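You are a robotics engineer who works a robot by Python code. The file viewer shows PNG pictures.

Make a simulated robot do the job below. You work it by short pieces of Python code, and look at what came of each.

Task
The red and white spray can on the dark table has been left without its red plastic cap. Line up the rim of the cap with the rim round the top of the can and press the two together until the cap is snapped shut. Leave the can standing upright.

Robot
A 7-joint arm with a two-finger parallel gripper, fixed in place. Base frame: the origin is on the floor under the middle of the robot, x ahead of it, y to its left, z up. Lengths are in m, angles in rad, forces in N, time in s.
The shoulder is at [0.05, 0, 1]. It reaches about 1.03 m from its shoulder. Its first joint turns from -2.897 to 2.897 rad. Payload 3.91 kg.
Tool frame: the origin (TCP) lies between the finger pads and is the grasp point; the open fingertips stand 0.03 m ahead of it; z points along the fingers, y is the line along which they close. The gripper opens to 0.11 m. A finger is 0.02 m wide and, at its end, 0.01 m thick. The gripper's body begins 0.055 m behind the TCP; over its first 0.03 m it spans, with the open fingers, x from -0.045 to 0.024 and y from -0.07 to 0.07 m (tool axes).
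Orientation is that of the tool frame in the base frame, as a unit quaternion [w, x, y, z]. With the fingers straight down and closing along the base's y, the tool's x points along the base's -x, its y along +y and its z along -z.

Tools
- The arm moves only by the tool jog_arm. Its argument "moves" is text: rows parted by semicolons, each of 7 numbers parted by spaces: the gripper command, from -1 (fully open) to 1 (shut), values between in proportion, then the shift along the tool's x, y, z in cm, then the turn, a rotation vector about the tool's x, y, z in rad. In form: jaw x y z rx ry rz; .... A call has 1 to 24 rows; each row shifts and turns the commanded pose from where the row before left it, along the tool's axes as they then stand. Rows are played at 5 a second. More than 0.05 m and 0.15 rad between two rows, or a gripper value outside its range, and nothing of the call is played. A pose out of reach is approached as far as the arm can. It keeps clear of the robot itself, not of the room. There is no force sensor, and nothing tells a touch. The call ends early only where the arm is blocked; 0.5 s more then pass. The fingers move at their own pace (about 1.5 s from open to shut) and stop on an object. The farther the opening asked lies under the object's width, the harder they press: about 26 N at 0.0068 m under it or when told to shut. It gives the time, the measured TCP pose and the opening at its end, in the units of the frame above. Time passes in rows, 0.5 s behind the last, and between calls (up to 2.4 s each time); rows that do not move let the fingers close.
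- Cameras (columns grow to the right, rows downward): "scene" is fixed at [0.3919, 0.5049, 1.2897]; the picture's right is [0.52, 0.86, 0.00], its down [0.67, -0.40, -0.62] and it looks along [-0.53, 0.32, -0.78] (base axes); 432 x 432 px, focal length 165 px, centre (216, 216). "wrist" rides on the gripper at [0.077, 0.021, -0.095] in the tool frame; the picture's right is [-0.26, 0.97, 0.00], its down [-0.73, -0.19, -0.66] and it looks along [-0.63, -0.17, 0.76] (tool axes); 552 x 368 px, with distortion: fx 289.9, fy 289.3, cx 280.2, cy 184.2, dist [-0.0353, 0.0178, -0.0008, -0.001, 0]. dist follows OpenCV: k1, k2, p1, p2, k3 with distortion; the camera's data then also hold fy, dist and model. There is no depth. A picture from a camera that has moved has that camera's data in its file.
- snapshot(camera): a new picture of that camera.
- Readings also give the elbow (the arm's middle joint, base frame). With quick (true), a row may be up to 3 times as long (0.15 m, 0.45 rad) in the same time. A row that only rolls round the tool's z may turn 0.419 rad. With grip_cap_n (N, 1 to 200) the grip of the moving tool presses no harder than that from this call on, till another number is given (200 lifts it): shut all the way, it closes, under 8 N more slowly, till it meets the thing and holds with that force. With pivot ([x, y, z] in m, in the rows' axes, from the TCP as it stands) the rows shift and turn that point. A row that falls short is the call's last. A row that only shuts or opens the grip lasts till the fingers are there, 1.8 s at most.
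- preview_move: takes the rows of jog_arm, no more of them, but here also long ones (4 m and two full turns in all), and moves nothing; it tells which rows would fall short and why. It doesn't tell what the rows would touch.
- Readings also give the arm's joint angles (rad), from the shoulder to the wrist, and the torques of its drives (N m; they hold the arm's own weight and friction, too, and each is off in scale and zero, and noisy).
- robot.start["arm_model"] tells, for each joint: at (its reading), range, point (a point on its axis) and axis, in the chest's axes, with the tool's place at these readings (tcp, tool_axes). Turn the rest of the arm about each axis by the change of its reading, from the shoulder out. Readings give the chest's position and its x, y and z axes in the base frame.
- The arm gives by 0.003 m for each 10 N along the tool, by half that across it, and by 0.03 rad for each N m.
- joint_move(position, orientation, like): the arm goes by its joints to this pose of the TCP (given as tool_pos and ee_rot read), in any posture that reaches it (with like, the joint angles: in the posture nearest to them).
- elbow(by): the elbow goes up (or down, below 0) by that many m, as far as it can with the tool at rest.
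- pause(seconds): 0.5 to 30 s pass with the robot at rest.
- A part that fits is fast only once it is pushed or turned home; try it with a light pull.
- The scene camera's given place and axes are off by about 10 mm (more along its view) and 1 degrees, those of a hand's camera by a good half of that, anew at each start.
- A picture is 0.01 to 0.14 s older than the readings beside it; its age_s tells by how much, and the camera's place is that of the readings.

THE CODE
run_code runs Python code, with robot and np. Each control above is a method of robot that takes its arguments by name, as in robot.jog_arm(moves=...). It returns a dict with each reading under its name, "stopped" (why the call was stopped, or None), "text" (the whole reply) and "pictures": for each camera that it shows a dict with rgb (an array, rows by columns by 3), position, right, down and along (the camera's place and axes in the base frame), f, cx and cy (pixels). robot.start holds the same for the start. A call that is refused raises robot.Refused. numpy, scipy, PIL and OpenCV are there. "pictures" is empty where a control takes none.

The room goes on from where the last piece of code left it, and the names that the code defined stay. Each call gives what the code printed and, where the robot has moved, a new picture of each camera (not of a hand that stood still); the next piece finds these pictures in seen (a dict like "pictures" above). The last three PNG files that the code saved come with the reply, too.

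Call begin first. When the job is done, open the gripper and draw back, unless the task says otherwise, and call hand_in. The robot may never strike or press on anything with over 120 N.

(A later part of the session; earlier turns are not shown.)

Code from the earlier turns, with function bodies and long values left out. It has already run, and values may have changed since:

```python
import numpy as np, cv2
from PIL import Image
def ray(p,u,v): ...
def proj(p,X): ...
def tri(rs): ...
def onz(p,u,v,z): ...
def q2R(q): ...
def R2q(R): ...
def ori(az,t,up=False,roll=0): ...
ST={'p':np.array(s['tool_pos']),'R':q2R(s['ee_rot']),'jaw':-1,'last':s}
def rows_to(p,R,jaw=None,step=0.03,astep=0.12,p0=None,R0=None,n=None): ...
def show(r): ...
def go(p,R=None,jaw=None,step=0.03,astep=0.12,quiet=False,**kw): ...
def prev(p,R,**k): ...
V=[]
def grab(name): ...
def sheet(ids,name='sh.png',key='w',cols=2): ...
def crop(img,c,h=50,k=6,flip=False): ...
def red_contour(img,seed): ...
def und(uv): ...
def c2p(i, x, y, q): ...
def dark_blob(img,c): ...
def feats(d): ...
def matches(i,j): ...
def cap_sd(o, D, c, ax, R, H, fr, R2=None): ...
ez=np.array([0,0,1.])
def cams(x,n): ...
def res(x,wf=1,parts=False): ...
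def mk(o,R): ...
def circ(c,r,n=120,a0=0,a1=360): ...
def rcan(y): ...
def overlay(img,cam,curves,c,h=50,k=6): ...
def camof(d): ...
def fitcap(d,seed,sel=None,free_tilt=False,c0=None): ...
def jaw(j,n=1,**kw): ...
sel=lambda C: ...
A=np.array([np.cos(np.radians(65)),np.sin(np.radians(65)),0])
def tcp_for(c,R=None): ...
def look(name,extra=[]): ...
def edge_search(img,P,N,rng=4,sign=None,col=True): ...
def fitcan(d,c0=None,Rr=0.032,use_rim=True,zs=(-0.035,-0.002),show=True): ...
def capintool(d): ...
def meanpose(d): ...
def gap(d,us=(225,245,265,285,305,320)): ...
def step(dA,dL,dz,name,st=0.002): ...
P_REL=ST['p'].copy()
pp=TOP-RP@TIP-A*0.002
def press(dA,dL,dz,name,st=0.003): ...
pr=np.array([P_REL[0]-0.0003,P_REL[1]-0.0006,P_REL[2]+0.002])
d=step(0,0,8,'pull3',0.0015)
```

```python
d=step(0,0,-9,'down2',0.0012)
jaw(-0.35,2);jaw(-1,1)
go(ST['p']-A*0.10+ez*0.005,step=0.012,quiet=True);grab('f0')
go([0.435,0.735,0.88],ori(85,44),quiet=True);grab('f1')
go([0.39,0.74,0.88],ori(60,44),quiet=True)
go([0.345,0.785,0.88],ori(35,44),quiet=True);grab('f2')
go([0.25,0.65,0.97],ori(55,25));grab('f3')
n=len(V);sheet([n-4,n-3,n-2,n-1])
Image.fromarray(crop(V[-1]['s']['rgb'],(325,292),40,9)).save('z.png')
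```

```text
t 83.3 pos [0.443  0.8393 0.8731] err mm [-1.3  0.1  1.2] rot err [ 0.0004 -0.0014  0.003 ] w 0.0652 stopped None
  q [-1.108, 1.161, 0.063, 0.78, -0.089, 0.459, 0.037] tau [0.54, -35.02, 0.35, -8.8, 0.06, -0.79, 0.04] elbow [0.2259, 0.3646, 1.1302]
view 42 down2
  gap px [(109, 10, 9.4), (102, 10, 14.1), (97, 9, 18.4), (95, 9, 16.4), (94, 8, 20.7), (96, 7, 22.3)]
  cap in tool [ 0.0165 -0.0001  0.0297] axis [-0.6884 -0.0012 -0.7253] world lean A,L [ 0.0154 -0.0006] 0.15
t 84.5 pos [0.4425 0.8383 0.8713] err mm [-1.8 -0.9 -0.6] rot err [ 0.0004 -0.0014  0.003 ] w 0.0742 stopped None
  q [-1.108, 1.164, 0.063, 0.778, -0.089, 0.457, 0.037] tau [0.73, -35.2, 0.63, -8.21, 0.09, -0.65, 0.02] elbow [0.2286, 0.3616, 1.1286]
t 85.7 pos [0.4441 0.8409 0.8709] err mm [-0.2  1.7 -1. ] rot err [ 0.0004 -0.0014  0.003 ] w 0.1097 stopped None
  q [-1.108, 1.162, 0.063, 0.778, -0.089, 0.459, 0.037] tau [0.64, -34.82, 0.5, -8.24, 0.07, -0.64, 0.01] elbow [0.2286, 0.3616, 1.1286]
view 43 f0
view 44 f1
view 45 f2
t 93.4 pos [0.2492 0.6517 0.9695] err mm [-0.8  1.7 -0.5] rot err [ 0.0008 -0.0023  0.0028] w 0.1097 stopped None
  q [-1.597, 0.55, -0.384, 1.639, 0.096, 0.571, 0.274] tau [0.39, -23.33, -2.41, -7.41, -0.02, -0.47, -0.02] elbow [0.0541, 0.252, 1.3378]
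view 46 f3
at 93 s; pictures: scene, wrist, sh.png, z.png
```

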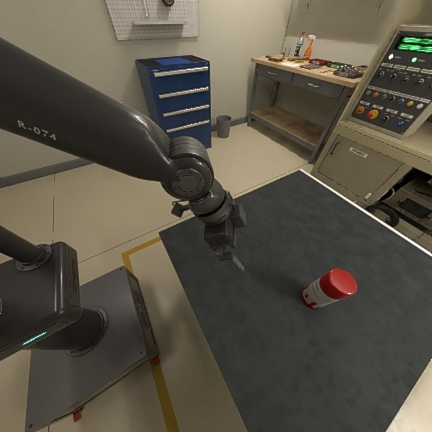

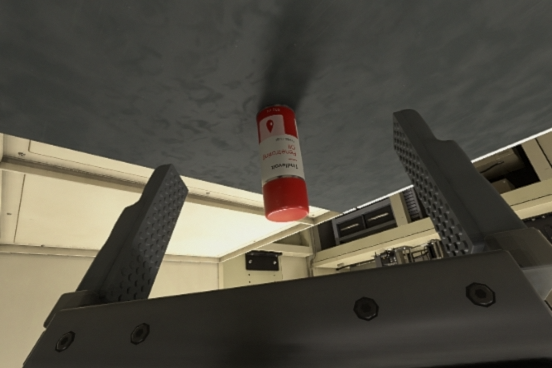

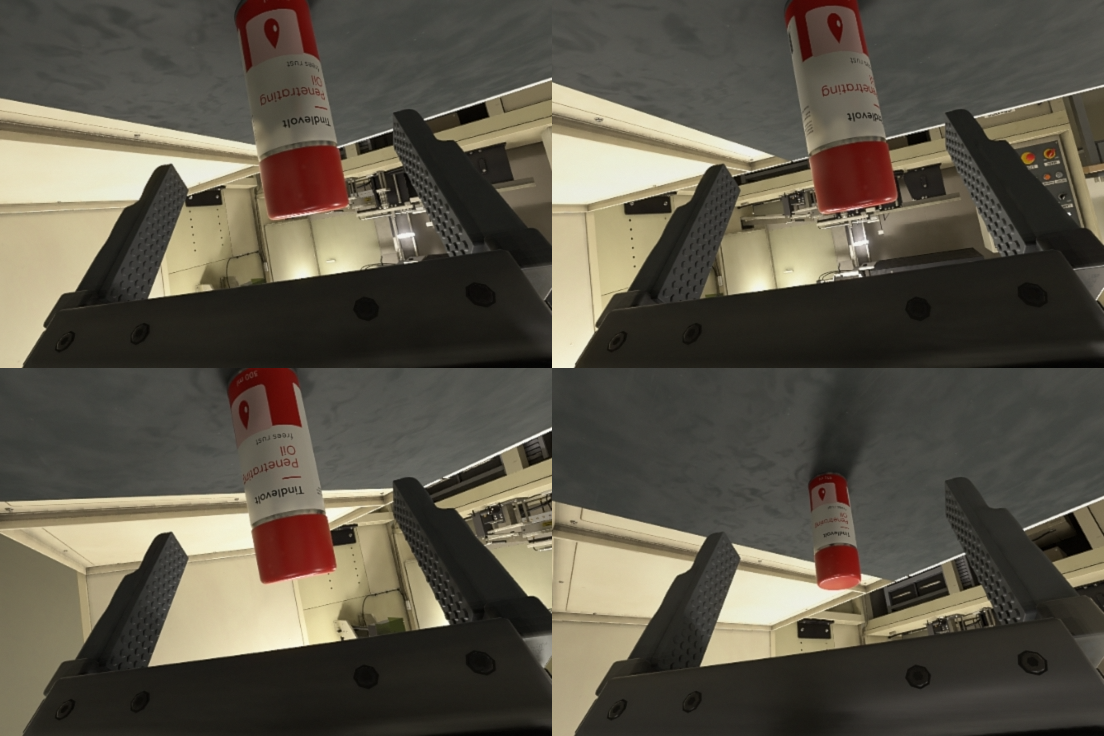

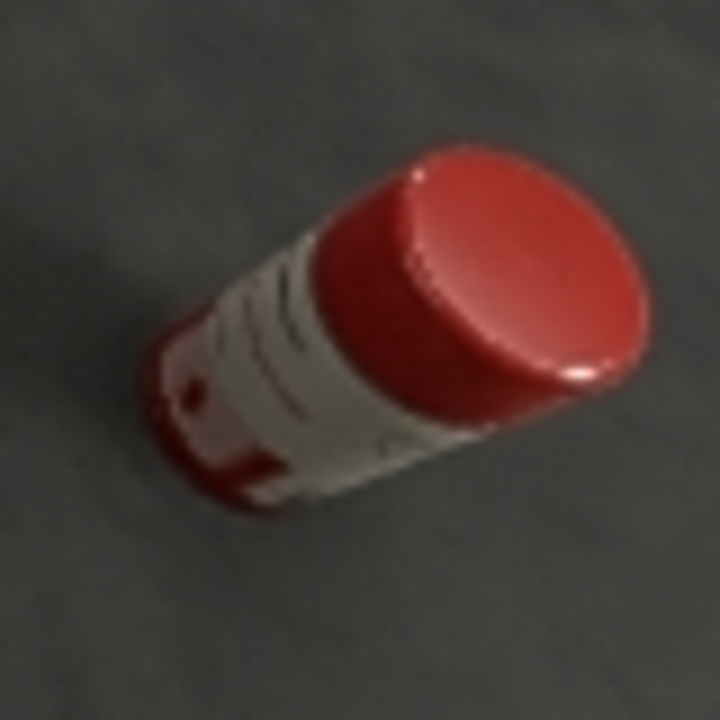

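Request:
hand_in()

```text
Handed in.
```

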